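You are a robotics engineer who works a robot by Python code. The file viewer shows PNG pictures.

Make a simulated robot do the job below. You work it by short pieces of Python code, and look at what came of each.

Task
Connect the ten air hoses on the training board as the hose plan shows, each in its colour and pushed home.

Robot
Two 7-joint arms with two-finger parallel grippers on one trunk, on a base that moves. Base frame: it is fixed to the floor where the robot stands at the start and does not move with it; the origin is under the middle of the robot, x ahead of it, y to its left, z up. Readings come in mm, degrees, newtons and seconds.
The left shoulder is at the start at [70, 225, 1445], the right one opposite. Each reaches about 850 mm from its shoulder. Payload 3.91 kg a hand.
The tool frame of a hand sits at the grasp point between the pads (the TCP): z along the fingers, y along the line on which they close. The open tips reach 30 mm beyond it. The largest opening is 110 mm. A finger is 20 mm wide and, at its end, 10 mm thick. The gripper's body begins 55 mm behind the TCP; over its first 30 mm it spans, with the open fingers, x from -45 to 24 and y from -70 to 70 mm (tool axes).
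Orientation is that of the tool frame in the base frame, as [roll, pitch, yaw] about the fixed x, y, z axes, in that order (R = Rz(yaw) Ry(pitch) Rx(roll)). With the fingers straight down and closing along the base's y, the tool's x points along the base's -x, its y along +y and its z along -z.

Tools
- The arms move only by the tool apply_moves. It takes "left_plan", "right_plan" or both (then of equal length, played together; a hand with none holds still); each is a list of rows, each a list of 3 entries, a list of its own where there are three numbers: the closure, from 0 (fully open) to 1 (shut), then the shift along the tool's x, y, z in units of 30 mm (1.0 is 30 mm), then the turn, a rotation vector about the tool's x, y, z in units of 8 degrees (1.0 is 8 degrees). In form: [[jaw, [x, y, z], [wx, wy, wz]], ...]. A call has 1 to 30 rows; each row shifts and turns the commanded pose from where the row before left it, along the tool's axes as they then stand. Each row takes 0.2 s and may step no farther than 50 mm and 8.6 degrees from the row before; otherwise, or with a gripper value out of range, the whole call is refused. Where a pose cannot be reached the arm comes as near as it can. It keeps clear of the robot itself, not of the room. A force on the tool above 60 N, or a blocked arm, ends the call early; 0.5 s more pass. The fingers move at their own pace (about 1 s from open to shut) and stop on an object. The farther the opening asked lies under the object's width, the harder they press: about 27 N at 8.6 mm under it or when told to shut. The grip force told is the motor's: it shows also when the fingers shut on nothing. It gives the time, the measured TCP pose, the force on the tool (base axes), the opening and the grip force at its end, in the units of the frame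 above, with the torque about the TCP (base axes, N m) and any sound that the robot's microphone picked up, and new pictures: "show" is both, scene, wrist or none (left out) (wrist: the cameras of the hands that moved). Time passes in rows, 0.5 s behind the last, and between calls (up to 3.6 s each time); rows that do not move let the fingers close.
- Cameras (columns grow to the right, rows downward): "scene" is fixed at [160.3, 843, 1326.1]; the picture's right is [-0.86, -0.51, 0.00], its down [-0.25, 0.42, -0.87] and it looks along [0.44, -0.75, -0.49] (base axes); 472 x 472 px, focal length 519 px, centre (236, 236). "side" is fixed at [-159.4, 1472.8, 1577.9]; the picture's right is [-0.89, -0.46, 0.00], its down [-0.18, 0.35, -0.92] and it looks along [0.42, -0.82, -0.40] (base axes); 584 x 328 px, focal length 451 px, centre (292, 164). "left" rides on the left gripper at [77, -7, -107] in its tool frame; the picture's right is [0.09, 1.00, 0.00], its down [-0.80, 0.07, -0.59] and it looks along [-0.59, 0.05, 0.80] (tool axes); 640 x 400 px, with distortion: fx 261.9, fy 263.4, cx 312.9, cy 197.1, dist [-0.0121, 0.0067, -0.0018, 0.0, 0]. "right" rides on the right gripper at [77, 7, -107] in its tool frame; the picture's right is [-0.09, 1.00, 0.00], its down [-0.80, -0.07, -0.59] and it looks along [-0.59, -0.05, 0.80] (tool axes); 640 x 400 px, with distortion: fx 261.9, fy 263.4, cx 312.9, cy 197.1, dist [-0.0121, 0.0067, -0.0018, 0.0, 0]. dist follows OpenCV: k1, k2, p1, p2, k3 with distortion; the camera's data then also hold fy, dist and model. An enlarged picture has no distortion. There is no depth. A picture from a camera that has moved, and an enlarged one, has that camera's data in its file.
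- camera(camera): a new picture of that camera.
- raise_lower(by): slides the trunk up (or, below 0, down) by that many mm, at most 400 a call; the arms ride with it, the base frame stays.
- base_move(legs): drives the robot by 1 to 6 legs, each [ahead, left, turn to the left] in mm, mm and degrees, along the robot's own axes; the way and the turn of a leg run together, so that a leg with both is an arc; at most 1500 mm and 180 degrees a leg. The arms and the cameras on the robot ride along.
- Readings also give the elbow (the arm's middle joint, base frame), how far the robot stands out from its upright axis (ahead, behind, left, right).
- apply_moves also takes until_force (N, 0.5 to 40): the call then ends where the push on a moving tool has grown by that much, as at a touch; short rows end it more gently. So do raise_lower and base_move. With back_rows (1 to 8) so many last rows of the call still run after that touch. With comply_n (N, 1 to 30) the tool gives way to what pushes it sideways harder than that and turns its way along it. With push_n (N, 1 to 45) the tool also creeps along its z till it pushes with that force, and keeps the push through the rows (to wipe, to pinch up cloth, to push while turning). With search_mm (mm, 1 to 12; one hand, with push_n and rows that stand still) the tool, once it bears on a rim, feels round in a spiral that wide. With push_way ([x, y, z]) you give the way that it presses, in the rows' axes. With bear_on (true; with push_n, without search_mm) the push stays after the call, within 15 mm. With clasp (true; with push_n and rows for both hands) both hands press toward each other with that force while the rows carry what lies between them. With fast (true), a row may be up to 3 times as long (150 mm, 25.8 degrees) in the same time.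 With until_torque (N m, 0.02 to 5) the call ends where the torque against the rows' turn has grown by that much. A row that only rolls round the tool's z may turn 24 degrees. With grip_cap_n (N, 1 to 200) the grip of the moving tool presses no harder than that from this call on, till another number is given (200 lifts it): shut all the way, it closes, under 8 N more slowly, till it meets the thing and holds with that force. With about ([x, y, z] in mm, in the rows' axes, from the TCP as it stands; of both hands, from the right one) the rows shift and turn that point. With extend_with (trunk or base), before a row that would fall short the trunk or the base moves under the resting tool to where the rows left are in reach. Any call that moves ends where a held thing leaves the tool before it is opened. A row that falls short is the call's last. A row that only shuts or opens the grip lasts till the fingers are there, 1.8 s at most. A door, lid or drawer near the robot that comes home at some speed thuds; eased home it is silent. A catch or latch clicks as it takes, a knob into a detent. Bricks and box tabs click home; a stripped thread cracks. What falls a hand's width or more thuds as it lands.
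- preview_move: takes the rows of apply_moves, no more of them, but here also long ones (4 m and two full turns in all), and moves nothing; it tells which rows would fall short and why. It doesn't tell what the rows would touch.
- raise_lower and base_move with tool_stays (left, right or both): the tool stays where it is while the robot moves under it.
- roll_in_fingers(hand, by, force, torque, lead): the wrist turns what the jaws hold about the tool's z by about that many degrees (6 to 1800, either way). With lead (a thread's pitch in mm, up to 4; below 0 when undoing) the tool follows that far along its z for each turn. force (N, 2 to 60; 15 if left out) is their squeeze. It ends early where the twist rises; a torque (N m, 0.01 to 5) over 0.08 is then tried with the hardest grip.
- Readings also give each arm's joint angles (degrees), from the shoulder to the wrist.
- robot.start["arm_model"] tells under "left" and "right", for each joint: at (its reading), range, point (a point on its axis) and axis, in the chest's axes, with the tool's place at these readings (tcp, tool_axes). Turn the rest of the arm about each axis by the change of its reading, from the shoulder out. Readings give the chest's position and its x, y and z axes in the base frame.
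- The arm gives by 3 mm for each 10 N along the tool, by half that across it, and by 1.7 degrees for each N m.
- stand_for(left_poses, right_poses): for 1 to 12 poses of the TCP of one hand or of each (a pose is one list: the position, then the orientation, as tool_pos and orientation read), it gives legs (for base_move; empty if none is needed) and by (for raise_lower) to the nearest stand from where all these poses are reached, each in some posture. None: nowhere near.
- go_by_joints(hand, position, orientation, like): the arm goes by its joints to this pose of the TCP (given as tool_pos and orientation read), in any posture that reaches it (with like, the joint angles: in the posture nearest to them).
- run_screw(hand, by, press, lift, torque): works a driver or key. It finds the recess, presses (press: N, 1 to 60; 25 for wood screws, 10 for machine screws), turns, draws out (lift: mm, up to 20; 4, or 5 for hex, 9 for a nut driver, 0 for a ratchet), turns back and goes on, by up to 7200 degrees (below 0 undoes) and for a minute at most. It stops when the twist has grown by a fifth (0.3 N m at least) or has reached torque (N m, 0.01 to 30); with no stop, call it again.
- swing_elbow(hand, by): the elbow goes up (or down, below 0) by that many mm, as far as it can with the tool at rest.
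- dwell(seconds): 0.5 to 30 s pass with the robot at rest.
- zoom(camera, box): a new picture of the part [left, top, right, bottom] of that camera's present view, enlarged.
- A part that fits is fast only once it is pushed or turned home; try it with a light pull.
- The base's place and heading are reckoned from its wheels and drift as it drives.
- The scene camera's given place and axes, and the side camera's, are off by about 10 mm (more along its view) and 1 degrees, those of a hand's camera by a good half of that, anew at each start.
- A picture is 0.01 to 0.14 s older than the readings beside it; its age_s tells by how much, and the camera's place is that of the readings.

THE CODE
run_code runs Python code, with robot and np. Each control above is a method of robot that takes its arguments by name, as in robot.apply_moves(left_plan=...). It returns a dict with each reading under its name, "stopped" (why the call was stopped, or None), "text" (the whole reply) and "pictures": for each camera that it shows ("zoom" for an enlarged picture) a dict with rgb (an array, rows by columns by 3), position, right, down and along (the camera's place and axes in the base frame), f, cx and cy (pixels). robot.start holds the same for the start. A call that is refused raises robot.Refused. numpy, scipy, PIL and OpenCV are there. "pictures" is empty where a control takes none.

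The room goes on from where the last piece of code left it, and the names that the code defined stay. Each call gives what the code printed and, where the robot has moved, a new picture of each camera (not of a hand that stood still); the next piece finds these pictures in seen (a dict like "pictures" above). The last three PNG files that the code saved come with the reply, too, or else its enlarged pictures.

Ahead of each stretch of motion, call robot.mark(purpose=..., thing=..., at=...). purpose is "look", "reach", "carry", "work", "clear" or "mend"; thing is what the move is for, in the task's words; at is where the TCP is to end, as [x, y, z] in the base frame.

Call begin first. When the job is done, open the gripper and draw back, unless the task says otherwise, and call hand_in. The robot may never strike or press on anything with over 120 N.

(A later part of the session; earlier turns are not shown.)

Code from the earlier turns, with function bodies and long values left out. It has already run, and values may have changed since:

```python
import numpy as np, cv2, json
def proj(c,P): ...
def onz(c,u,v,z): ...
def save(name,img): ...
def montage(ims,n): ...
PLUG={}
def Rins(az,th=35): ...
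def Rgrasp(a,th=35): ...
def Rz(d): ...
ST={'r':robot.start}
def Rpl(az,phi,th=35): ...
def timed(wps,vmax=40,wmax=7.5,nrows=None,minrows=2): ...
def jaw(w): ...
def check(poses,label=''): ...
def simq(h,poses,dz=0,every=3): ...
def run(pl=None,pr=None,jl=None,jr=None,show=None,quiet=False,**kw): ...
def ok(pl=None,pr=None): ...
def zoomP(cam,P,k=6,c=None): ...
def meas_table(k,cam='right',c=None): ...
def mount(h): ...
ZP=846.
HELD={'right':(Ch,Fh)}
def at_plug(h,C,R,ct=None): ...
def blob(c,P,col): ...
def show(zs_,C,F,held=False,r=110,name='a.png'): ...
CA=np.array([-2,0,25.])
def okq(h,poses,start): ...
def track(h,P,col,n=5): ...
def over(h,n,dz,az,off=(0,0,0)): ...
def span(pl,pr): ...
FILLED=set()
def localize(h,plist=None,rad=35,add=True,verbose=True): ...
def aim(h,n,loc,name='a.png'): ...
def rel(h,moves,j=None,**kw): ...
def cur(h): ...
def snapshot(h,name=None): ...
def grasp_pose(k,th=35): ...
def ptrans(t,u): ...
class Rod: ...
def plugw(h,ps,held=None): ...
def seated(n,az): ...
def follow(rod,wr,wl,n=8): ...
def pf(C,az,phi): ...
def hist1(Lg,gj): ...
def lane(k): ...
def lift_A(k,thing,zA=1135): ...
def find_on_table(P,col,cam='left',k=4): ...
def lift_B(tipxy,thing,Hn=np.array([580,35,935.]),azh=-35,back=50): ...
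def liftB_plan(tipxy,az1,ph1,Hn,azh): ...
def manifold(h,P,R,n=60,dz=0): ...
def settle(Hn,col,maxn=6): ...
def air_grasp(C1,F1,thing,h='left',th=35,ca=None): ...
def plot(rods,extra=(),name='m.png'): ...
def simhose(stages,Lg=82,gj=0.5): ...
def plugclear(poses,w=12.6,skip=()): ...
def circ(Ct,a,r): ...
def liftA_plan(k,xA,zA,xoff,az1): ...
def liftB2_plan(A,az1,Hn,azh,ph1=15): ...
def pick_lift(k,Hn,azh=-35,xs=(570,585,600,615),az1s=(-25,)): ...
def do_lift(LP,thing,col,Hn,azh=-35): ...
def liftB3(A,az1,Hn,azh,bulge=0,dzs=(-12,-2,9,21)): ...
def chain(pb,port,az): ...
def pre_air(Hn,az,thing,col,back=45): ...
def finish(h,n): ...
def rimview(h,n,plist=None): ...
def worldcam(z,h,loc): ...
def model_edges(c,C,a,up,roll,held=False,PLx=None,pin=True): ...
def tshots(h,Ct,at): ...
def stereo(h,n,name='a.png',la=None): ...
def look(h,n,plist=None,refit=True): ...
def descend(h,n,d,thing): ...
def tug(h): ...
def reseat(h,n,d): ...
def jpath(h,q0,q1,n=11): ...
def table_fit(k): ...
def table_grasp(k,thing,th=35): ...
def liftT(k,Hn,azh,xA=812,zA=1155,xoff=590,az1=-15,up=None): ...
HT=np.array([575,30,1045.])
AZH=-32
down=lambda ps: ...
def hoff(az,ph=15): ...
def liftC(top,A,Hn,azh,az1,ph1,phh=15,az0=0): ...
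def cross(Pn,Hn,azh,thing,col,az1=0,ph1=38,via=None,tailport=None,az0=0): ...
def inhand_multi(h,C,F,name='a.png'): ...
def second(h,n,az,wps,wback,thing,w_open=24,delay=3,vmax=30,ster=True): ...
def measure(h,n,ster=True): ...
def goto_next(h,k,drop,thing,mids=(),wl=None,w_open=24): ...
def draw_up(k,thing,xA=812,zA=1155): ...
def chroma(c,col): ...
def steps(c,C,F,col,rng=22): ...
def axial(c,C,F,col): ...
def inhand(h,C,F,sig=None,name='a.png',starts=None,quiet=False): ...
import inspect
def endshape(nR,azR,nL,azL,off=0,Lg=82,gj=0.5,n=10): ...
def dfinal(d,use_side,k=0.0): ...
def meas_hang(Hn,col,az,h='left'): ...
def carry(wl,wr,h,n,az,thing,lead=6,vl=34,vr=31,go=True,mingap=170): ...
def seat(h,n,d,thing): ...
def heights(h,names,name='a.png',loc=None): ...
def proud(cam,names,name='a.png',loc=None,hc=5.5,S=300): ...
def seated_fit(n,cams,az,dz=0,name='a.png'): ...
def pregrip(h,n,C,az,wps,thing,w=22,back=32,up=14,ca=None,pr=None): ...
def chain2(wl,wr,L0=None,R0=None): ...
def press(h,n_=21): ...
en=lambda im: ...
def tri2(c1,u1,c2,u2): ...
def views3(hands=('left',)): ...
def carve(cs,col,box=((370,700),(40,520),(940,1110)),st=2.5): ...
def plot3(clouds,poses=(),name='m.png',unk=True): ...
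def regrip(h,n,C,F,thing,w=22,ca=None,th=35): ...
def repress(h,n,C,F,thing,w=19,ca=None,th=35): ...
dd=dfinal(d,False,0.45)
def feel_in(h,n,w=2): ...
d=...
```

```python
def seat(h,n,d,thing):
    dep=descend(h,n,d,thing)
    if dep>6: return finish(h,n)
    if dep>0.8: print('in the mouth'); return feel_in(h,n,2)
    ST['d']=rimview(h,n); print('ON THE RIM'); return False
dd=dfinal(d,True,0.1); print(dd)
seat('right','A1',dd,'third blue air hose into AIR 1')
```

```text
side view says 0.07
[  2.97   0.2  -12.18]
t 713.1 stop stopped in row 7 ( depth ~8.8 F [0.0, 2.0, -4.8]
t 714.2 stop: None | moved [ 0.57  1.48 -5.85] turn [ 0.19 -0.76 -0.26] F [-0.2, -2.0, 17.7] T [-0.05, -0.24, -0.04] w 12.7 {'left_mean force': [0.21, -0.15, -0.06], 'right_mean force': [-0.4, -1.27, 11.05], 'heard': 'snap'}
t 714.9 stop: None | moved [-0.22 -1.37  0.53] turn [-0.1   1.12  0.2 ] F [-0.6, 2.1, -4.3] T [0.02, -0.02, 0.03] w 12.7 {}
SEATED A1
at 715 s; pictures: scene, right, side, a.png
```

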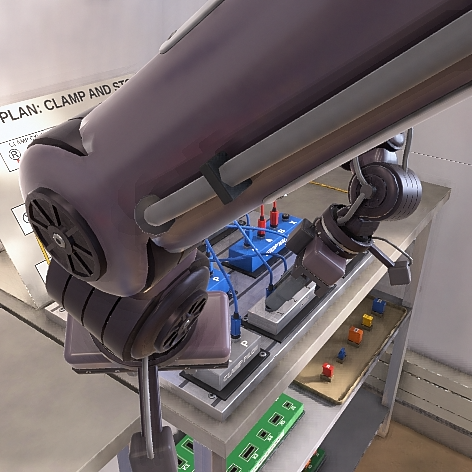

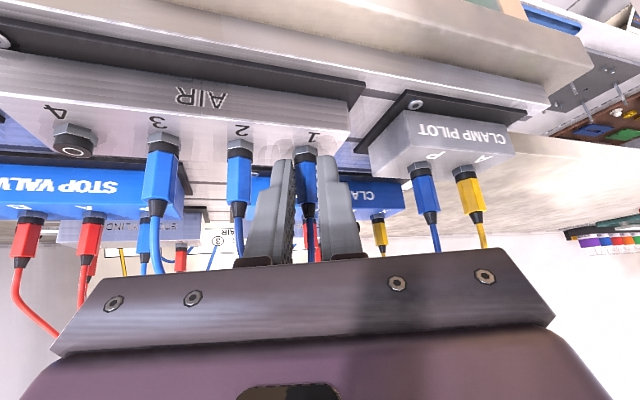

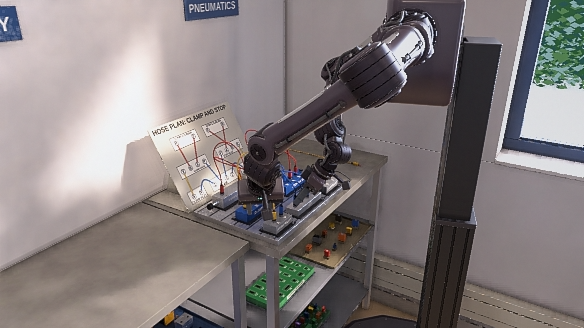

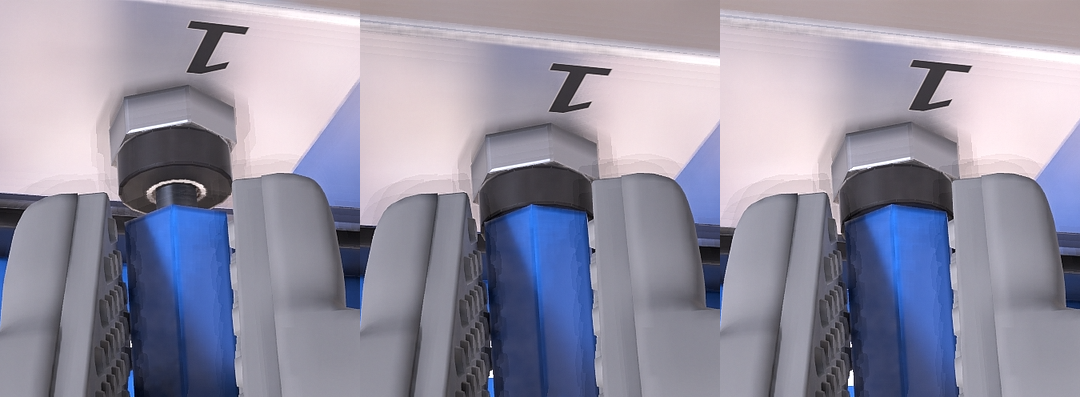

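```python
print(robot.start['arm_model']['right']['joints'] if 'joints' in robot.start['arm_model']['right'] else robot.start['arm_model']['right'])
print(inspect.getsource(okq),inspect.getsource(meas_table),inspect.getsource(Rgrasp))
R0=cur('right')
for th in(35,40,45,50,55):
    Pg,Rg=grasp_pose((1,'n'),th); pre=(Pg+[14,0,52],Rg)
    wr=[R0,(R0[0]-R0[1][:,2]*45,R0[1]),(np.array([355,230,1040.]),Rpl(205,75)),(np.array([385,70,1020.]),Rpl(195,45)),pre]
    pr=timed(wr,vmax=42,wmax=8.2)+[(Pg,Rg)]; check(pr[-1:],'th %d'%th); print(len(pr),okq('right',pr,R0)[1][:260])
```

```text
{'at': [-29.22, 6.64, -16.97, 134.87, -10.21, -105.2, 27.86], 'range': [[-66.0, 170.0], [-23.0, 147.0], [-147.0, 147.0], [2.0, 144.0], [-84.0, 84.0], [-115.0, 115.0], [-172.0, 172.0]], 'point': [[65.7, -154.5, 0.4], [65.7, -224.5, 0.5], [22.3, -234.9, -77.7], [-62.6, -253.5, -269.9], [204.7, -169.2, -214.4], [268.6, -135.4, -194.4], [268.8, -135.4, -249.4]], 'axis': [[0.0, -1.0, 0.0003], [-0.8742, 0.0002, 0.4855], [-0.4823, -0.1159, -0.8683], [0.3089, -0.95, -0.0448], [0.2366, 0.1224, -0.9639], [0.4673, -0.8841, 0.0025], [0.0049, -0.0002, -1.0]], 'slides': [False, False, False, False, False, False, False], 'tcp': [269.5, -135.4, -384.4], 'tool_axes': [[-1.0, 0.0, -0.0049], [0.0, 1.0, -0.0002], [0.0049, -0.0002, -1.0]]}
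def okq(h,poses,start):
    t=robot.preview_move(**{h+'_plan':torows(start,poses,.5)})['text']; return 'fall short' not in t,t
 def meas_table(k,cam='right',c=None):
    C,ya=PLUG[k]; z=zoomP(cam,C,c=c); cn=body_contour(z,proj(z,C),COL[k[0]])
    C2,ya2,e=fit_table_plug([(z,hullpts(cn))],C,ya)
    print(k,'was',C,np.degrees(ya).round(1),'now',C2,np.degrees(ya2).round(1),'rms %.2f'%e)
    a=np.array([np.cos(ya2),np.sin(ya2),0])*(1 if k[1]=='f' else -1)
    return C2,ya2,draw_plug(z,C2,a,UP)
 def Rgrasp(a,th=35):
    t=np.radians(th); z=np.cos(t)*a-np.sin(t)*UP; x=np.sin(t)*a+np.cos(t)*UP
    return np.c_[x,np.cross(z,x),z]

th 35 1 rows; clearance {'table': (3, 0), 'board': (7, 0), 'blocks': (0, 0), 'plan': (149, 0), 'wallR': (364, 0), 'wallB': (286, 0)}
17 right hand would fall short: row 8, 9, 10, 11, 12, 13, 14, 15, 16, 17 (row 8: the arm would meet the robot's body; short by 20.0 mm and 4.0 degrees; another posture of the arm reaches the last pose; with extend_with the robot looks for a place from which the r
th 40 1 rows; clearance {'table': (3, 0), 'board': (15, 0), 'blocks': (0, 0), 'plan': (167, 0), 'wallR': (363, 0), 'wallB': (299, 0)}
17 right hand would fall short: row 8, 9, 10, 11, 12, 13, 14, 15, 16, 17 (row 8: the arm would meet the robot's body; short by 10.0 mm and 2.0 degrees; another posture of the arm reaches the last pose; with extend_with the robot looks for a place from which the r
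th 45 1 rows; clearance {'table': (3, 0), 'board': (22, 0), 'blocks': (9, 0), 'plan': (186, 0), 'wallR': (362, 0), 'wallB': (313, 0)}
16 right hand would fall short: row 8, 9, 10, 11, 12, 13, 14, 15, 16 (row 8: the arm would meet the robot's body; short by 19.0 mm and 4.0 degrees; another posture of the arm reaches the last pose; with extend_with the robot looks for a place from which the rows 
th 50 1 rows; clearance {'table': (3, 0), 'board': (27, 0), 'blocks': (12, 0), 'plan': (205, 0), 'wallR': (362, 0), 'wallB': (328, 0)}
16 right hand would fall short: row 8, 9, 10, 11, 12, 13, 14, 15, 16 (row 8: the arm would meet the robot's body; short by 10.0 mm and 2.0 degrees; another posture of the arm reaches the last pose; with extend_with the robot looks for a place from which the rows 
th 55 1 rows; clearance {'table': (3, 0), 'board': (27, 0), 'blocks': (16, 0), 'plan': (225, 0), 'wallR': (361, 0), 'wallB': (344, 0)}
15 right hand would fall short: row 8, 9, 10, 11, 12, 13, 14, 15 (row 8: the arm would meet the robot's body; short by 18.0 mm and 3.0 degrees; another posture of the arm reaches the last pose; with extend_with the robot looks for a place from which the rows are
at 715 s; pictures: scene, side
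```

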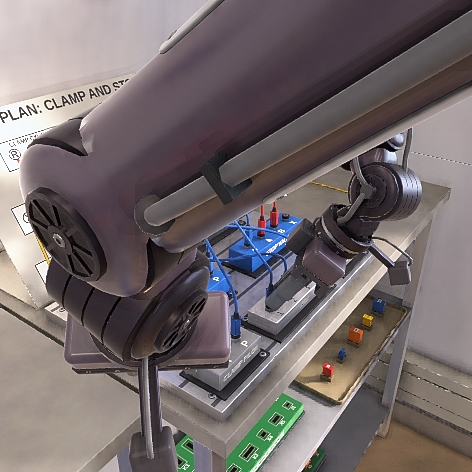

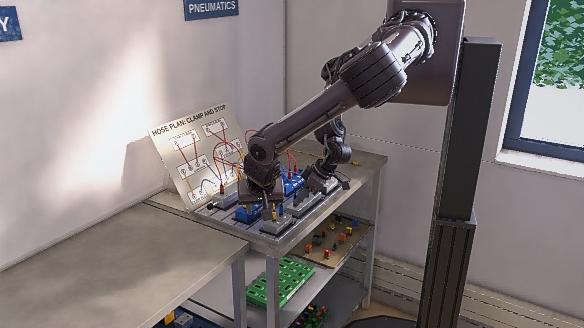

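```python
print(ST['r']['right_joint angles'])
for th in(45,50,60):
    Pg,Rg=grasp_pose((1,'n'),th); print('th',th,Pg)
    try: m=manifold('right',Pg,Rg)
    except Exception as e: print(repr(e))
```

```text
[53.1, 9.5, -113.0, 91.8, -36.2, -69.6, 145.0]
th 45 [401.32  -4.61 869.98]
    [  52.   26. -106.   44.  -83.   21.  116.] 1 [ 407.  -76. 1269.]
    [  61.   -7.  130.   49.   76.   30. -122.] 8 [ 415.   64. 1285.]
    [  68.   -4.  147.   57.   59.   43. -135.] 0 [ 434.   54. 1314.]
    [  69.   21. -147.   61.  -49.   47.  143.] 0 [ 444.  -53. 1327.]
th 50 [398.81  -4.66 871.11]
    [  -1.   -1.   12.   74.   -3. -113.    2.] 2 [ 183.   -7. 1143.]
    [  -1.    2.    5.   74.   13. -113.   -9.] 2 [ 185.  -19. 1143.]
    [  -0.   -3.   18.   73.  -18. -113.   13.] 2 [ 186.    4. 1143.]
    [ 47.  33. -90.  54. -84.   5. 119.] 0 [ 388. -115. 1264.]
    [  65.   30. -129.   64.  -62.   30.  135.] 18 [ 430.  -94. 1318.]
    [  72.   -7.  147.   67.   52.   36. -142.] 0 [ 438.   75. 1334.]
    [  73.   25. -147.   69.  -44.   39.  148.] 0 [ 448.  -71. 1345.]
th 60 [393.52  -4.77 872.68]
    [  -7.    4.   -1.   83.   33. -107.  -23.] 8 [ 156.  -33. 1144.]
    [  -3.   -8.   27.   81.  -45. -109.   32.] 6 [ 164.   22. 1144.]
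    [   4.  -11.   39.   73.  -73. -115.   51.] 0 [ 196.   43. 1148.]
    [  -0.   12.  -18.   73.   73. -115.  -51.] 0 [ 199.  -61. 1148.]
    [ 32.  41. -66.  69. -84. -16. 122.] 0 [ 340. -162. 1247.]
    [ 45.  43. -88.  73. -75.  -4. 127.] 9 [ 370. -163. 1279.]
    [  66.   39. -125.   78.  -56.   15.  141.] 22 [ 420. -137. 1335.]
    [  74.   34. -140.   81.  -45.   21.  148.] 7 [ 439. -114. 1358.]
    [  77.  -13.  147.   81.   45.   21. -149.] 0 [ 435.  106. 1358.]
at 715 s; pictures: none, as the robot has not moved
```

```python
TH1=50
def grasp_pose(k,th=35):
    C,ya=PLUG[k]; C=np.r_[C[:2],ZP]; a=np.array([np.cos(ya),np.sin(ya),0])*(1 if k[1]=='f' else -1); R=Rgrasp(a,th)
    p=np.array([np.sin(np.radians(th)),0,np.cos(np.radians(th))]); u=np.array([p[2],0,-p[0]])
    return C-R@(np.array([-10,0,30.])-(1.0 if th<40 else 3.0)*p+4.3*u),R
Pg,Rg=grasp_pose((1,'n'),TH1); pre=(Pg+[14,0,52],Rg); R0=cur('right'); bk=(R0[0]-R0[1][:,2]*45,R0[1])
cands={'a':[(np.array([368,255,1050.]),Rpl(215,88)),(np.array([410,90,1050.]),Rpl(215,60)),(np.array([420,10,980.]),Rpl(192,28))],
 'b':[(np.array([368,255,1050.]),Rpl(215,88)),(np.array([420,90,1060.]),Rpl(235,65)),(np.array([430,5,990.]),Rpl(205,30))],
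 'c':[(np.array([368,255,1050.]),Rpl(210,80)),(np.array([410,100,1050.]),Rpl(205,45)),(np.array([420,15,985.]),Rpl(190,22))]}
for k,m in cands.items():
    pr=timed([R0,bk]+m+[pre],vmax=36,wmax=7); print(k,len(pr),okq('right',pr+[(Pg,Rg)],R0)[1][:260]); check(pr+[(Pg,Rg)]); print(plugclear(pr[1:]+[(Pg,Rg)],24))
simq('right',pr+[(Pg,Rg)],every=2)
```

```text
a 20 every row is in reach
 21 rows; clearance {'table': (3, 20), 'board': (27, 20), 'blocks': (14, 20), 'plan': (207, 20), 'wallR': (362, 20), 'wallB': (316, 19)}
(np.float64(14.7), 'A2', 0)
b 23 every row is in reach
 24 rows; clearance {'table': (3, 23), 'board': (27, 23), 'blocks': (14, 23), 'plan': (207, 23), 'wallR': (362, 23), 'wallB': (316, 22)}
(np.float64(14.7), 'A2', 0)
c 18 right hand would fall short: row 9, 10, 11, 12, 13, 14, 15, 16, 17, 18, 19 (row 9: the arm would meet the robot's body; short by 30.0 mm and 7.0 degrees; another posture of the arm reaches the last pose; with extend_with the robot looks for a place from which 
 19 rows; clearance {'table': (3, 18), 'board': (27, 18), 'blocks': (14, 18), 'plan': (207, 18), 'wallR': (362, 18), 'wallB': (316, 17)}
(np.float64(14.6), 'A2', 0)
   0 [  50.   12. -109.   95.  -32.  -73.  137.] 0 35 elbow [ 398.  -10. 1246.]
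   2 [ 42.  21. -96. 108. -35. -80. 125.] 0 35 elbow [ 374.  -60. 1228.]
   4 [ 13.  26. -59. 122. -52. -84. 101.] 0 22 elbow [ 266. -109. 1176.]
   6 [-19.   2. -19. 125. -59. -94.  55.] 0 19 elbow [  94.  -28. 1153.]
   8 [ -21.  -10.   -7.  125.  -40. -107.   22.] 0 8 elbow [  75.   28. 1161.]
   10 [ -14.   -6.   -5.  121.  -17. -115.    7.] 18 0 elbow [ 110.   10. 1149.]
   12 [  -9.   -0.   -3.  113.   -3. -115.   -1.] 53 0 elbow [ 144.  -15. 1144.]
   14 [  -5.    1.    3.   99.    1. -115.   -3.] 58 0 elbow [ 167.  -19. 1143.]
   16 [  -3.    1.    8.   86.    3. -115.   -2.] 37 0 elbow [ 178.  -14. 1143.]
   18 [  -2.    0.    9.   74.    3. -113.   -2.] 0 2 elbow [ 181.  -12. 1143.]
at 715 s; pictures: scene, side
```

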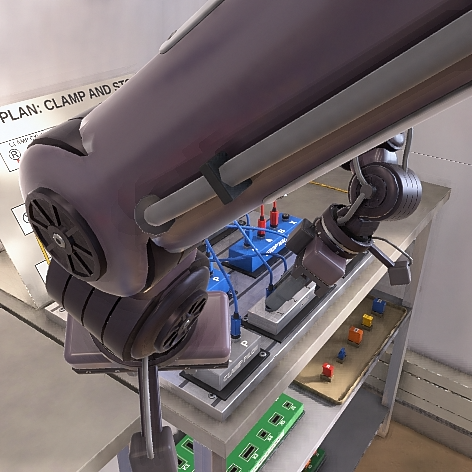

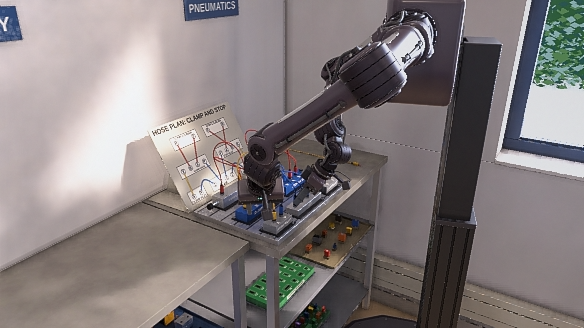

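```python
p_=np.array([np.sin(np.radians(TH1)),0,np.cos(np.radians(TH1))]); u_=np.array([p_[2],0,-p_[0]]); ct=np.array([-10,0,30.])-3*p_+4.3*u_
ap=lambda C,az,ph:at_plug('right',C,Rpl(az,ph,TH1),ct)
def lift1(st):
    C=st[0]+st[1]@ct
    return [st,(st[0]+[2,-3,40],st[1]),ap([435,-55,1000],212,14),ap([510,-115,1100],258,18),ap([595,-160,1155],300,12)]
pr=timed([R0,bk]+cands['b']+[pre],vmax=36,wmax=7); L1=timed(lift1((Pg,Rg)),vmax=32,wmax=7.5); print(len(L1)); check(L1)
A=np.array([655,-60,866.]); tail=timed([L1[-1],ap(A+hoff(315,15),315,15),ap(HT+hoff(AZH,0),360+AZH,0)],vmax=80,wmax=20)
ch=pr[2::3]+[pr[-1],(Pg,Rg)]+L1[1::2]+[L1[-1]]+tail; print(len(ch),okq('right',ch[:30],R0)[1][:300])
rod=Rod(90,0.5)
```

```text
21
 21 rows; clearance {'table': (15, 0), 'board': (28, 0), 'blocks': (16, 0), 'plan': (212, 0), 'wallR': (239, 20), 'wallB': (252, 20)}
27 every row is in reach
at 715 s; pictures: scene, side
```

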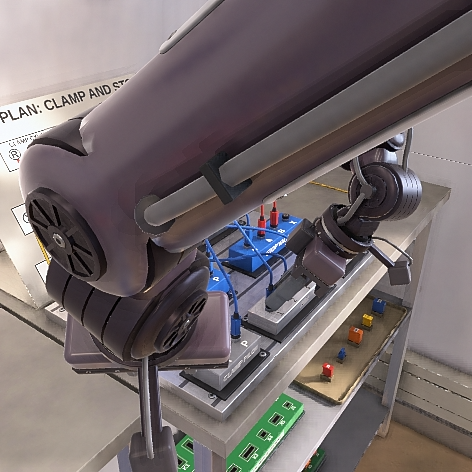

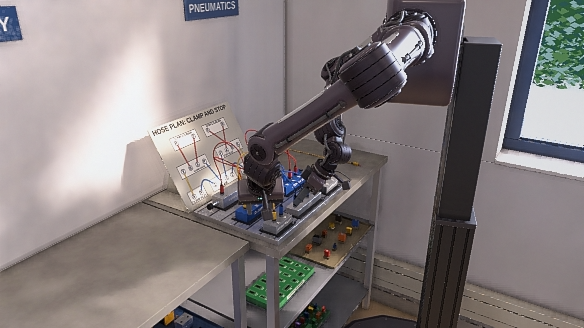

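```python
L0,R0=cur('left'),cur('right')
pr=[R0]+timed([R0,(R0[0]-R0[1][:,2]*45,R0[1])]+cands['b']+[pre],vmax=36,wmax=7)
pl=timed([L0,(np.array([365,520,1110.]),Rins(132)),(np.array([385,380,1160.]),Rins(142)),(np.array([430,235,1150.]),Rins(150))],vmax=32); pl=[L0]*(len(pr)-len(pl))+pl
check(pl,'L'); check(pr,'R'); print(plugclear(pr[2:],20),[int(np.linalg.norm(a[0]-b[0])) for a,b in zip(pl,pr)])
if ok(pl+[pl[-1]],pr+[(Pg,Rg)]):
    N=len(pr); robot.mark(purpose='reach',thing='fourth blue air hose',at=list(Pg)); run(pl,pr,jr=[jaw(20)]*6+[jaw(26)]*(N-6),jl=jaw(40),show='both'); Cf,Ff=table_fit((1,'n'))
```

```text
L 24 rows; clearance {'table': (152, 7), 'board': (149, 0), 'blocks': (146, 0), 'plan': (381, 23), 'wallR': (606, 23), 'wallB': (465, 23)}
R 24 rows; clearance {'table': (54, 0), 'board': (38, 0), 'blocks': (12, 0), 'plan': (221, 23), 'wallR': (363, 23), 'wallB': (316, 23)}
(np.float64(16.2), 'A2', 0) [291, 289, 288, 293, 306, 325, 346, 377, 404, 426, 444, 455, 454, 448, 440, 430, 417, 401, 383, 366, 352, 340, 333, 330]
t 721.1 stopped: None
  left [430.4, 234.2, 1149.9] [179.7, 35.0, 149.5] F [0.2, 0.1, 1.5] w 39.3 gf 0.0 q [82.4, 27.6, -98.7, 127.2, -60.5, -41.1, 136.1] elb [318.5, 603.1, 1404.9]
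  right [410.3, -5.1, 925.5] [-179.7, -39.7, -179.0] F [-0.2, 0.2, -0.1] w 25.7 gf 0.0 q [68.2, 37.6, -119.4, 73.7, -71.8, 23.4, 134.7] elb [428.9, -130.9, 1344.9]
  chest [62.1, 194.1, 1444.8] base [57.5, 193.4, 11.9] {"left joints allow a turn about the tool's z of": [330.0, -40.0], "right joints allow a turn about the tool's z of": [40.0, -320.0]}
(1, 'n') was [388.18  -4.87 845.3 ] 1.2 now [389.44  -4.18 845.3 ] 1.4 rms 1.21
edge fit [389.62  -4.17 844.98] [-1.   -0.02 -0.  ] {'n': 114, 'inl': 0.8, 'med': 0.34, 'sd': array([0.1 , 0.05, 0.59, 0.75, 0.36, 0.18])} [np.float64(845.0), np.float64(845.0), np.float64(845.0)]
at 721 s; pictures: scene, right, left, side, b.png
```

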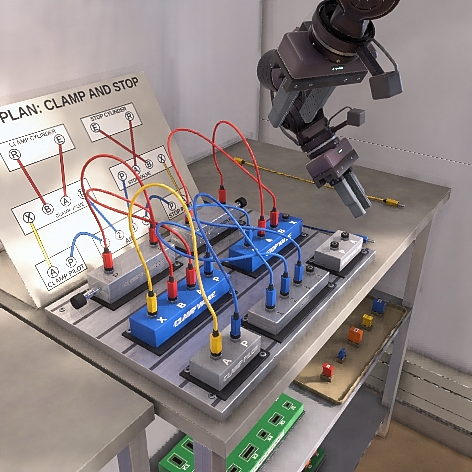

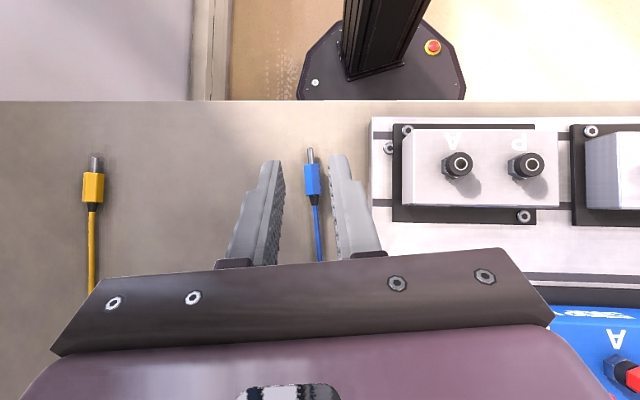

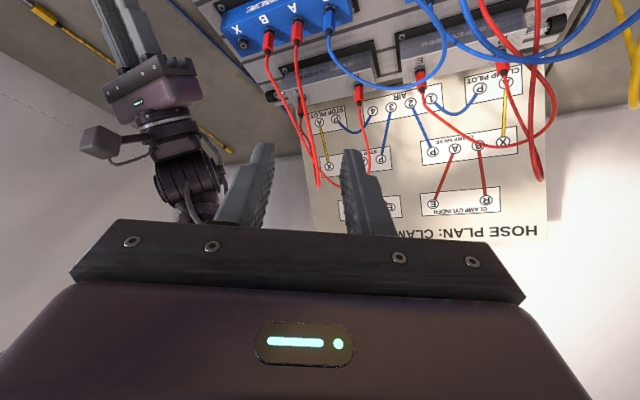

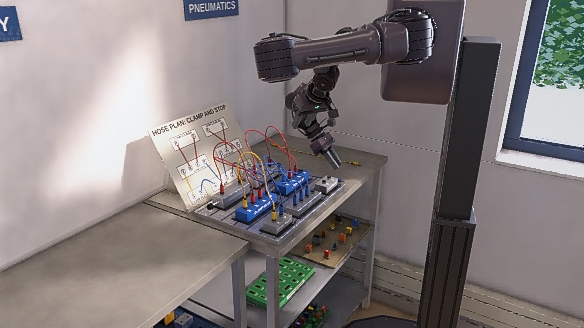

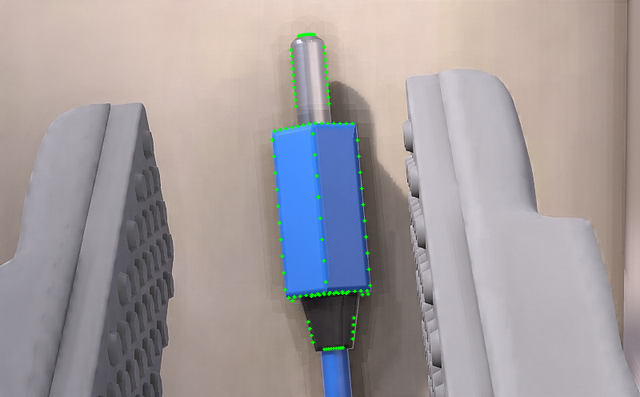

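```python
exec(inspect.getsource(table_grasp).replace("np.array([-10,0,30.])-1.0*a+4.5*u","np.array([-10,0,30.])-(1.0 if th<40 else 3.0)*a+4.5*u"))
table_grasp((1,'n'),'fourth blue air hose',th=TH1)
```

```text
(1, 'n') was [389.62  -4.17 844.98] 1.3 now [389.44  -4.18 845.3 ] 1.3 rms 1.25
edge fit [389.62  -4.17 844.97] [-1.   -0.02 -0.  ] {'n': 114, 'inl': 0.8, 'med': 0.33, 'sd': array([0.1 , 0.05, 0.59, 0.74, 0.36, 0.18])} [np.float64(845.0), np.float64(845.0), np.float64(845.0)]
height 845.4968347495651 845.6729425872172
 7 rows; clearance {'table': (2, 6), 'board': (27, 6), 'blocks': (13, 4), 'plan': (205, 5), 'wallR': (362, 1), 'wallB': (319, 0)}
t 723.3 stopped: None
  left [430.6, 234.3, 1149.9] [179.7, 35.0, 149.5] F [0.0, -0.9, 0.0] w 39.3 gf 0.0 q [82.4, 27.6, -98.7, 127.2, -60.5, -41.1, 136.1] elb [318.5, 603.1, 1404.9]
  right [397.8, -3.2, 871.0] [179.6, -40.3, -178.5] F [0.1, 0.5, 0.0] w 12.7 gf 27.0 q [60.7, 31.2, -120.5, 62.0, -67.6, 25.3, 130.9] elb [418.6, -106.9, 1306.3]
  chest [62.2, 194.1, 1444.8] base [57.5, 193.4, 11.9] {"right joints allow a turn about the tool's z of": [50.0, -320.0]}
right in hand [-9.26 -0.07 24.92] angle 49.7 side 0.7 tip [10.57  0.25 41.72] contrast [111, 36] corner h -4.4
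world [388.67  -3.78 845.68] corner h -4.4 a 2.7
at 723 s; pictures: scene, right, side, b.png, a.png
```

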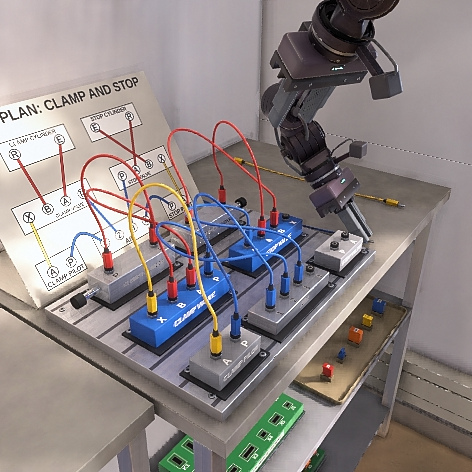

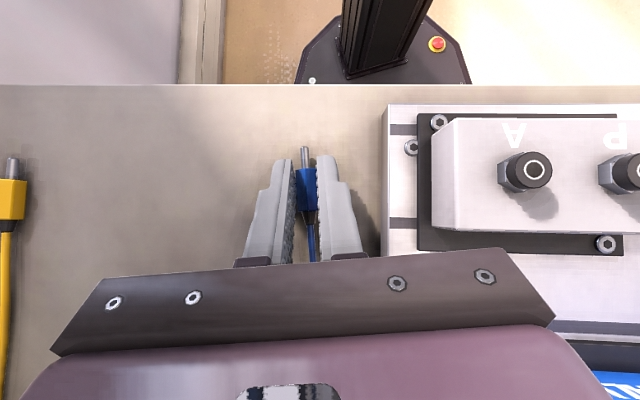

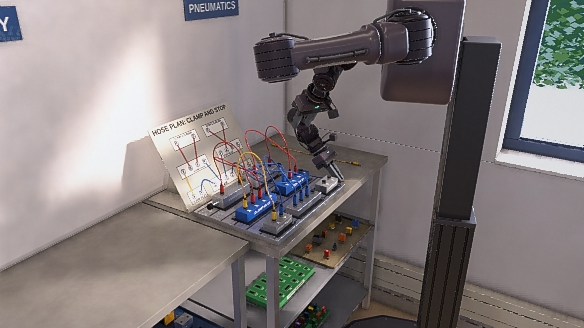

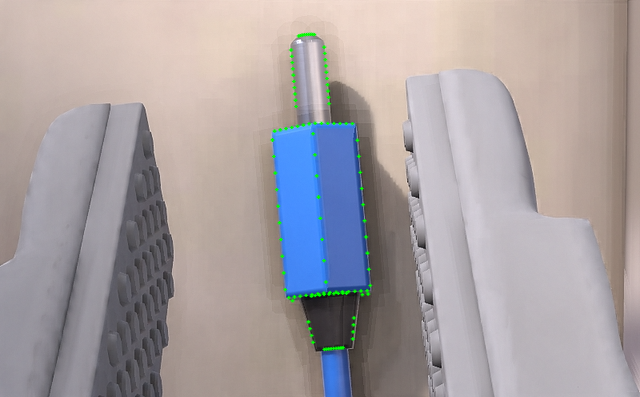

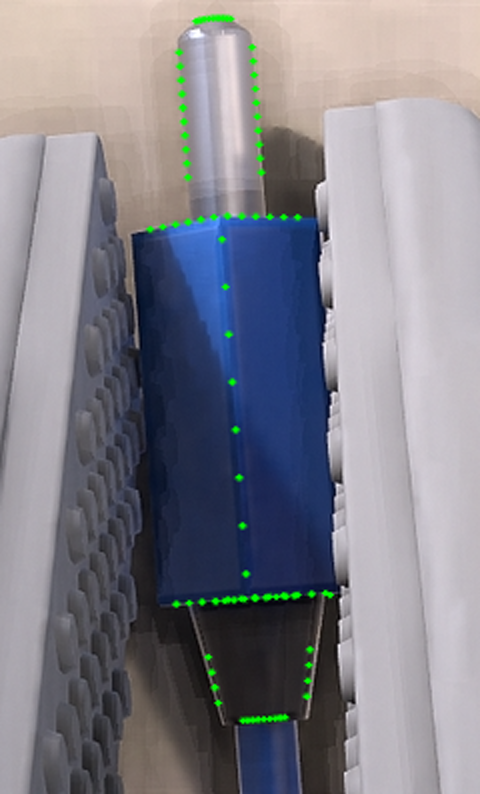

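```python
ct=HELD['right'][0]; ap=lambda C,az,ph:at_plug('right',C,Rpl(az,ph,TH1))
L1=timed(lift1(cur('right')),vmax=30,wmax=7.2); check(L1)
if ok(pr=L1):
    robot.mark(purpose='carry',thing='fourth blue air hose',at=list(ap(HT+hoff(AZH,0),360+AZH,0)[0])); run(pr=L1,show='both')
    zs=zoomP('scene',np.array([660,-70,900.]),k=2.5); save('b.png',cv2.resize(zs['rgb'],None,fx=1.6,fy=1.6))
    zl=zoomP('left',np.array([640,-70,880.]),k=2.5); save('a.png',zl['rgb'])
```

```text
22 rows; clearance {'table': (13, 0), 'board': (27, 0), 'blocks': (14, 0), 'plan': (210, 0), 'wallR': (240, 21), 'wallB': (252, 21)}
t 728.6 stopped: None
  left [430.7, 234.0, 1149.9] [179.7, 35.0, 149.5] F [0.6, 0.0, 0.3] w 39.3 gf 0.0 q [82.5, 27.8, -98.5, 127.3, -60.7, -40.9, 136.2] elb [319.3, 602.1, 1403.0]
  right [591.5, -157.8, 1180.9] [-179.7, -28.1, -60.2] F [0.0, -0.3, -0.2] w 12.7 gf 27.0 q [127.3, 64.4, -140.4, 108.7, -80.1, -17.1, 21.8] elb [343.7, -249.7, 1518.1]
  chest [62.5, 192.1, 1442.0] base [57.5, 193.4, 11.9] {"right joints allow a turn about the tool's z of": [150.0, -190.0]}
at 729 s; pictures: scene, right, side, b.png, a.png
```

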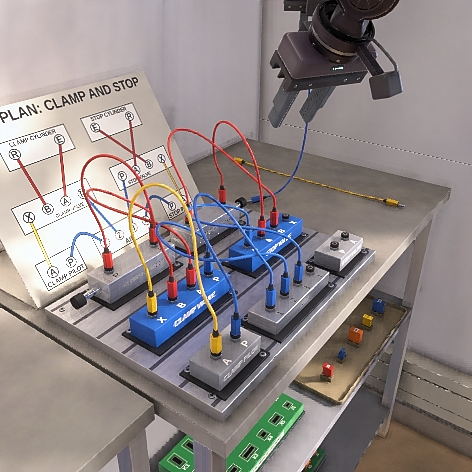

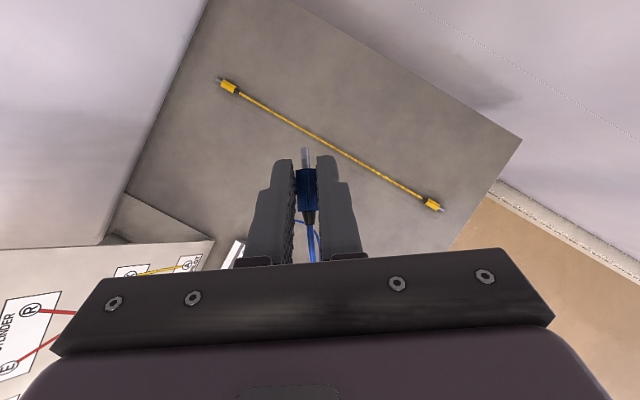

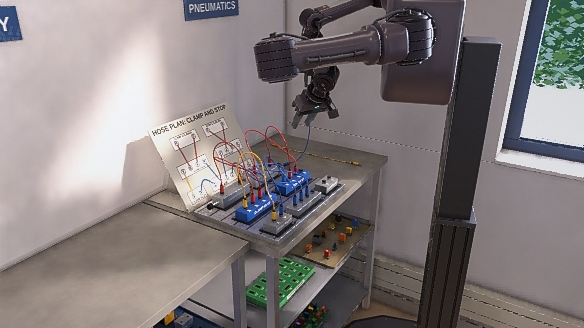

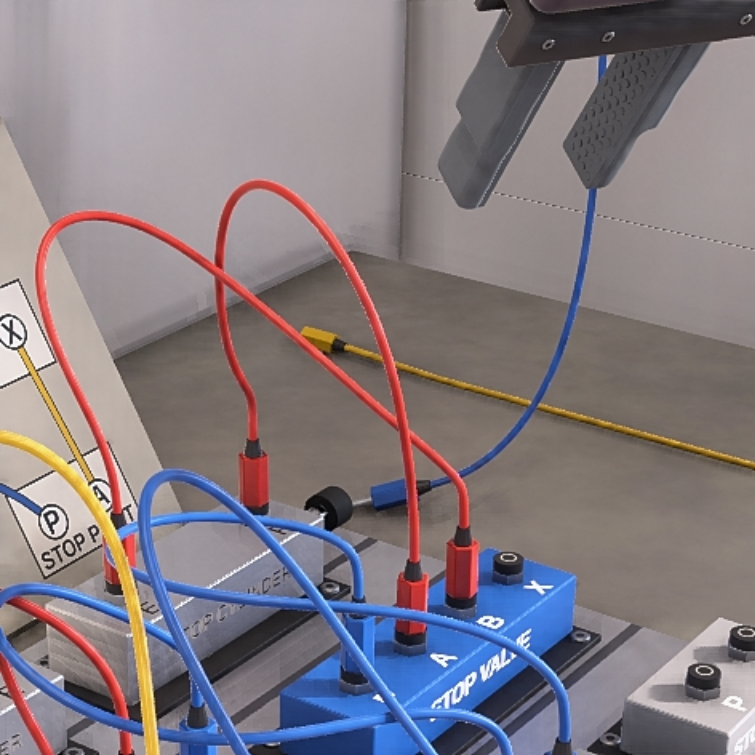

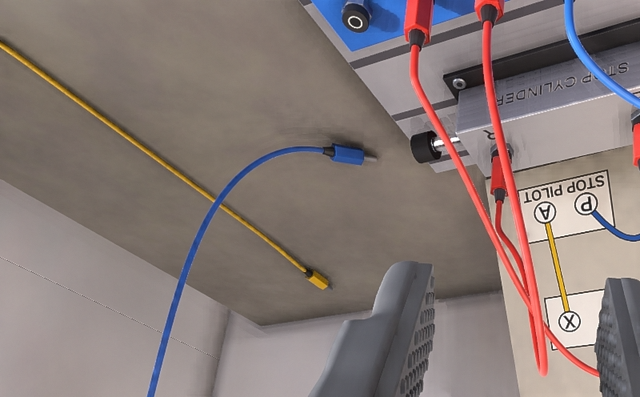

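```python
Pn=onz(zl,348,155,848); Pt=onz(zl,376,158,843); print(Pn,Pt)
def liftD(top,A,Hn,azh,az0,ph0,az1,ph1,phh,th):
    Rp=lambda az,ph:Rpl(az,ph,th); Ct=top[0]+top[1]@HELD['right'][0]; E=A+hoff(az1,ph1)-[0,0,22]
    a2=timed([top,at_plug('right',(Ct+E)/2+[0,0,-8],Rp((az0+az1)/2,(ph0+ph1)/2)),at_plug('right',E,Rp(az1,ph1))],vmax=24,wmax=6)
    v=np.convolve(np.ones(6),np.ones(6)); u=np.cumsum(v)/v.sum()
    b=[at_plug('right',A+hoff(az1,ph1)+[0,0,z],Rp(az1,ph1)) for z in(-12,-1,12,28)]
    w=np.convolve(np.ones(len(u)-5),np.ones(3)); w=np.r_[np.cumsum(w)/w.sum(),1,1,1]
    for kk,ww in zip(u,w):
        az=az1+(azh-az1)*kk; ph=ph1+(phh-ph1)*kk; b.append(at_plug('right',np.r_[(A+(Hn-A)*kk)[:2],894+(Hn[2]-894)*(0.7*ww+0.3*min(1,ww*3))]+hoff(az,ph),Rp(az,ph)))
    return a2,b
R0,L0=cur('right'),cur('left'); A=np.r_[Pn[:2]+(Pt-Pn)[:2]*0.15,866]
a2,b=liftD(R0,A,HT,AZH,-60,12,-45,10,0,TH1); pr=a2+b; az=180+AZH; Rl=Rins(az); hl=Rz(az)@[1,0,0]
pl=timed([L0,(HT+hl*120+[0,0,55]-Rl@CA,Rl),(HT+hl*52+[0,0,4]-Rl@CA,Rl)],vmax=30); pl=[L0]*(len(pr)-len(pl))+pl
check(pr,'R'); check(pl,'L'); simq('right',pr,every=4); good=ok(pl,pr); print(good)
for azi in(215,235,255):
    tl=timed([b[-1],at_plug('right',[540,0,1300],Rpl(298,38,TH1)),over('right','SP_P',190,azi+10,off=(40,-70,0)),over('right','SP_P',-25,azi)],vmax=70,wmax=16)
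    tll=timed([pl[-1],(np.array([440,230,1120.]),Rins(150)),(np.array([350,330,1120.]),Rins(150))],vmax=70,wmax=16,nrows=len(tl))
    print(azi,len(tl),len(tll),chain2(pl[2::3]+[pl[-1]]+tll,pr[2::3]+[pr[-1]]+tl)[:260])
```

```text
[637.11 -44.72 848.  ] [653.84 -30.54 843.  ]
R 23 rows; clearance {'table': (313, 0), 'board': (339, 2), 'blocks': (333, 3), 'plan': (220, 7), 'wallR': (244, 0), 'wallB': (177, 7)}
L 23 rows; clearance {'table': (199, 22), 'board': (183, 22), 'blocks': (150, 22), 'plan': (252, 22), 'wallR': (445, 22), 'wallB': (362, 22)}
   0 [ 121.   65. -132.  107.  -82.  -19.   20.] 0 2 elbow [ 351. -249. 1502.]
   4 [ 117.   55. -126.   98.  -81.  -16.   11.] 0 3 elbow [ 387. -212. 1515.]
   8 [ 120.   50. -125.   94.  -81.  -12.    6.] 0 3 elbow [ 396. -194. 1533.]
   12 [ 129.   48. -130.   94.  -83.   -6.    6.] 0 1 elbow [ 384. -187. 1567.]
   16 [ 148.   39. -137.  100.  -84.    6.    5.] 0 0 elbow [ 345. -161. 1640.]
   20 [ 156.   35. -136.  108.  -84.    9.    9.] 0 0 elbow [ 319. -147. 1669.]
   22 [ 157.   34. -135.  110.  -84.    9.   10.] 0 0 elbow [ 317. -145. 1671.]
True
215 14 14 right hand would fall short: row 18, 19, 20, 21, 22 (row 18: joint 2, 3, 4 at its end (1 is at the shoulder); short by 50.0 mm and 7.0 degrees; another posture of the arm reaches the last pose; with extend_with the robot looks for a place from which the rows a
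235 14 14 every row is in reach
255 13 13 every row is in reach
at 729 s; pictures: scene, side
```

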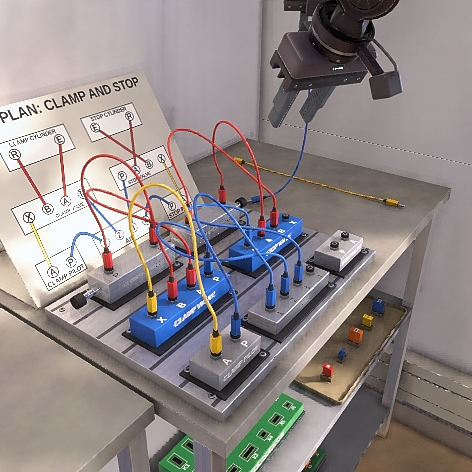

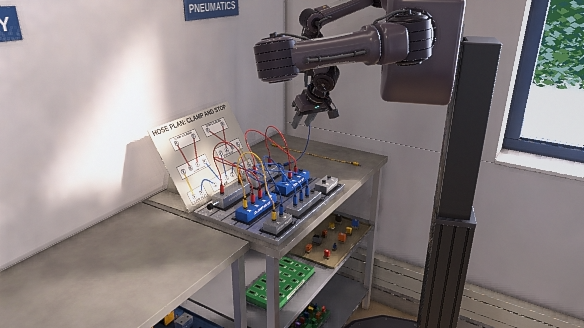

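```python
def settle(Hn,col,maxn=5):
    for i in range(maxn):
        try: z,b_,amp=track('left',Hn,col,n=4)
        except Exception as e: amp=99; print('swinging out of view')
        if amp<0.4: break
        ST['r']=robot.dwell(seconds=28 if amp>6 else 12)
robot.mark(purpose='carry',thing='fourth blue air hose',at=list(pr[-1][0])); run(pl,pr,jl=jaw(40),show='both')
settle(HT,'blue'); zl,C1,F1=meas_hang(HT,'blue',148); show([zl],C1,F1,r=170,name='b.png'); HG=(C1,F1)
zs=zoomP('scene',HG[0],k=6); print(blob(zs,HG[0],'blue'),proj(zs,HG[0]))
```

```text
t 734.0 stopped: None
  left [518.5, 67.3, 1068.3] [-179.9, 34.7, 148.2] F [-0.9, -0.4, 0.5] w 39.3 gf 0.1 q [75.7, -6.4, -104.7, 83.7, -46.5, -35.9, 124.3] elb [370.8, 433.8, 1365.2]
  right [617.5, 4.1, 1441.0] [180.0, -40.2, -32.0] F [0.3, -0.3, 0.5] w 12.7 gf 27.5 q [156.8, 34.3, -133.9, 110.5, -84.8, 8.6, 10.1] elb [315.1, -141.7, 1671.1]
  chest [61.8, 190.7, 1441.9] base [57.5, 193.4, 11.9] {"left joints allow a turn about the tool's z of": [90.0, -140.0], "right joints allow a turn about the tool's z of": [160.0, -180.0]}
track (mm) [[6.8, 4.8], [-4.8, -3.2], [-9.2, -9.9], [7.2, 8.3]]
track (mm) [[0.0, 0.0], [-0.0, -0.0], [-0.0, -0.0], [-0.0, 0.0]]
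hang [ 572.66   34.74 1049.23] [ 0.01  0.01 -1.  ] edge az 145.0 {'n': 106, 'inl': 0.63, 'med': 0.54, 'sd': array([0.06, 0.06, 0.09, 0.85, 0.27, 0.22])} [80, 73]
[229.63 235.84] [236.1  236.02]
at 766 s; pictures: scene, right, left, side, b.png
```

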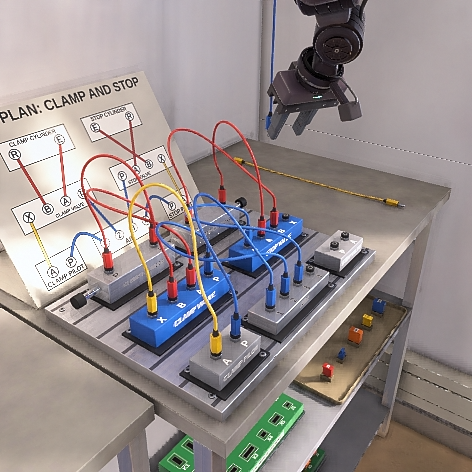

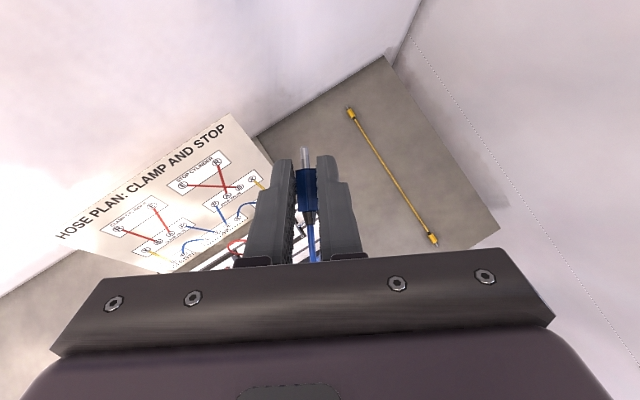

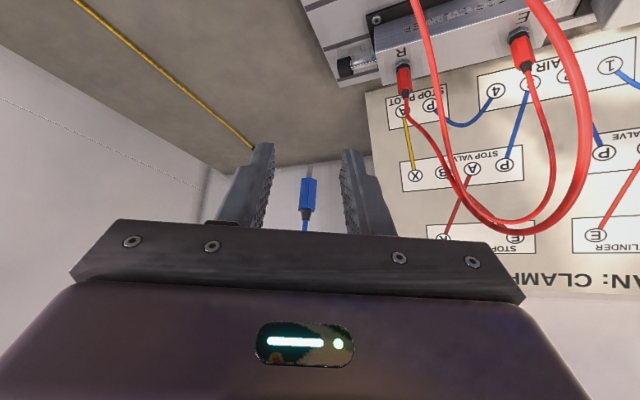

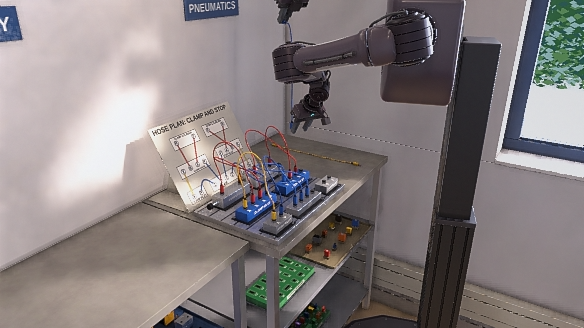

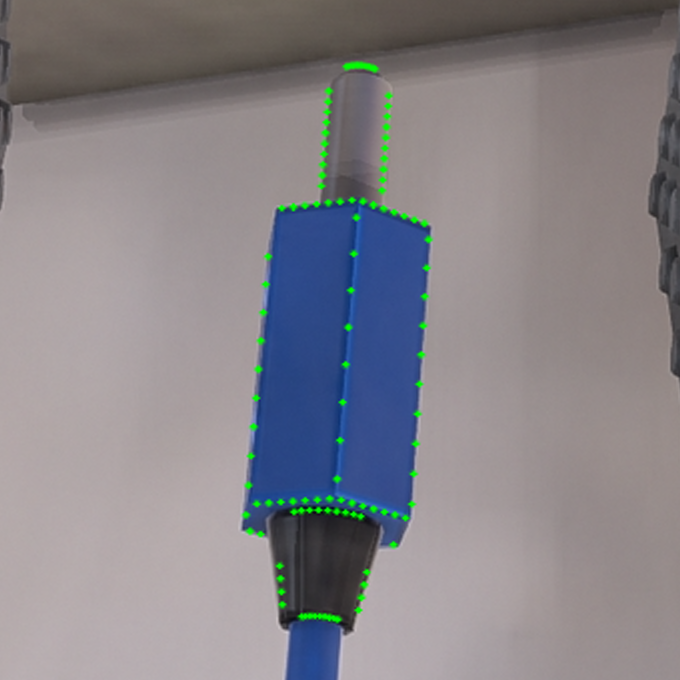

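```python
air_grasp(*HG,'fourth blue air hose, second plug')
L0,R0=cur('left'),cur('right'); azL=178
wl=[L0,at_plug('left',[475,95,1070],Rins(152)),over('left','A4',110,168,off=(8,-28,0)),over('left','A4',45,azL,off=(-2,-4,0)),over('left','A4',13,azL)]
wr=[R0,at_plug('right',[560,-20,1320],Rpl(305,28,TH1)),at_plug('right',[500,-25,1200],Rpl(278,62,TH1)),at_plug('right',[455,0,1080],Rpl(258,85,TH1))]
pl,pr=carry(wl,wr,'left','A4',azL,'',go=False,vr=30); simq('right',pr,every=4)
for az in(235,245,255):
    tr=timed([pr[-1],over('right','SP_P',75,az,off=(6,-14,0)),over('right','SP_P',-25,az)],vmax=45,wmax=8); tl=timed([pl[-1],(np.array([350,250,1020.]),Rins(165)),(np.array([345,320,1060.]),Rins(140))],nrows=len(tr),vmax=70,wmax=12)
    print(az,len(tr),len(tl),chain2(pl[1::2]+[pl[-1]]+tl,pr[1::2]+[pr[-1]]+tr)[:300]); check(tr)
```

```text
5 rows; clearance {'table': (199, 0), 'board': (183, 0), 'blocks': (148, 4), 'plan': (214, 4), 'wallR': (427, 3), 'wallB': (316, 4)}
t 767.8 stopped: None
  left [559.1, 43.4, 1069.5] [179.7, 35.0, 144.6] F [0.5, -0.1, 0.4] w 12.7 gf 27.3 q [76.3, -11.8, -105.2, 71.3, -42.7, -28.1, 116.4] elb [370.7, 405.5, 1368.4]
  right [617.6, 3.8, 1440.6] [179.9, -40.1, -32.0] F [-1.1, 0.0, -0.1] w 12.7 gf 27.4 q [156.6, 34.4, -134.0, 110.7, -84.7, 8.5, 10.4] elb [314.1, -143.9, 1673.2]
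  chest [60.9, 191.5, 1443.3] base [57.5, 193.4, 11.9] {"left joints allow a turn about the tool's z of": [60.0, -120.0]}
expected in tool [-1.96  0.05 25.35] [0.57 0.01 0.82]
left in hand [-2.25  0.   26.42] angle 34.7 side 0.0 tip [12.57  0.02 47.79] contrast [68, 26] corner h -8.4
L 18 rows; clearance {'table': (83, 17), 'board': (67, 17), 'blocks': (41, 17), 'plan': (222, 0), 'wallR': (429, 0), 'wallB': (323, 0)}
R 18 rows; clearance {'table': (224, 17), 'board': (213, 17), 'blocks': (190, 17), 'plan': (326, 17), 'wallR': (215, 17), 'wallB': (260, 0)}
span [340, 324, 304, 288, 274, 263, 256, 255, 257, 261, 267, 272, 274, 273, 269, 265, 261, 259]
(np.float64(16.8), 'A3', 17) (np.float64(189.7), 'SV_B', 17) (np.float64(9.0), 'A3', 0) gap 277
True
   0 [ 156.   34. -135.  110.  -84.   10.   11.] 0 0 elbow [ 317. -145. 1672.]
   4 [ 152.   41. -138.  110.  -84.   24.   22.] 0 0 elbow [ 329. -175. 1643.]
   8 [ 142.   63. -134.  112.  -84.   26.   32.] 0 0 elbow [ 324. -250. 1552.]
   12 [ 114.   92. -116.  118.  -72.   21.   38.] 0 12 elbow [ 244. -307. 1439.]
   16 [  83.  101. -115.  121.  -34.   20.   40.] 0 23 elbow [ 191. -315. 1439.]
   17 [  78.  101. -114.  121.  -29.   20.   40.] 0 23 elbow [ 194. -315. 1443.]
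235 8 8 every row is in reach
 8 rows; clearance {'table': (41, 7), 'board': (25, 7), 'blocks': (0, 7), 'plan': (289, 7), 'wallR': (228, 0), 'wallB': (404, 0)}
245 8 8 every row is in reach
 8 rows; clearance {'table': (41, 7), 'board': (25, 7), 'blocks': (0, 7), 'plan': (286, 7), 'wallR': (228, 0), 'wallB': (403, 0)}
255 8 8 every row is in reach
 8 rows; clearance {'table': (41, 7), 'board': (25, 7), 'blocks': (0, 7), 'plan': (284, 7), 'wallR': (227, 0), 'wallB': (403, 0)}
at 768 s; pictures: scene, left, side, a.png
```

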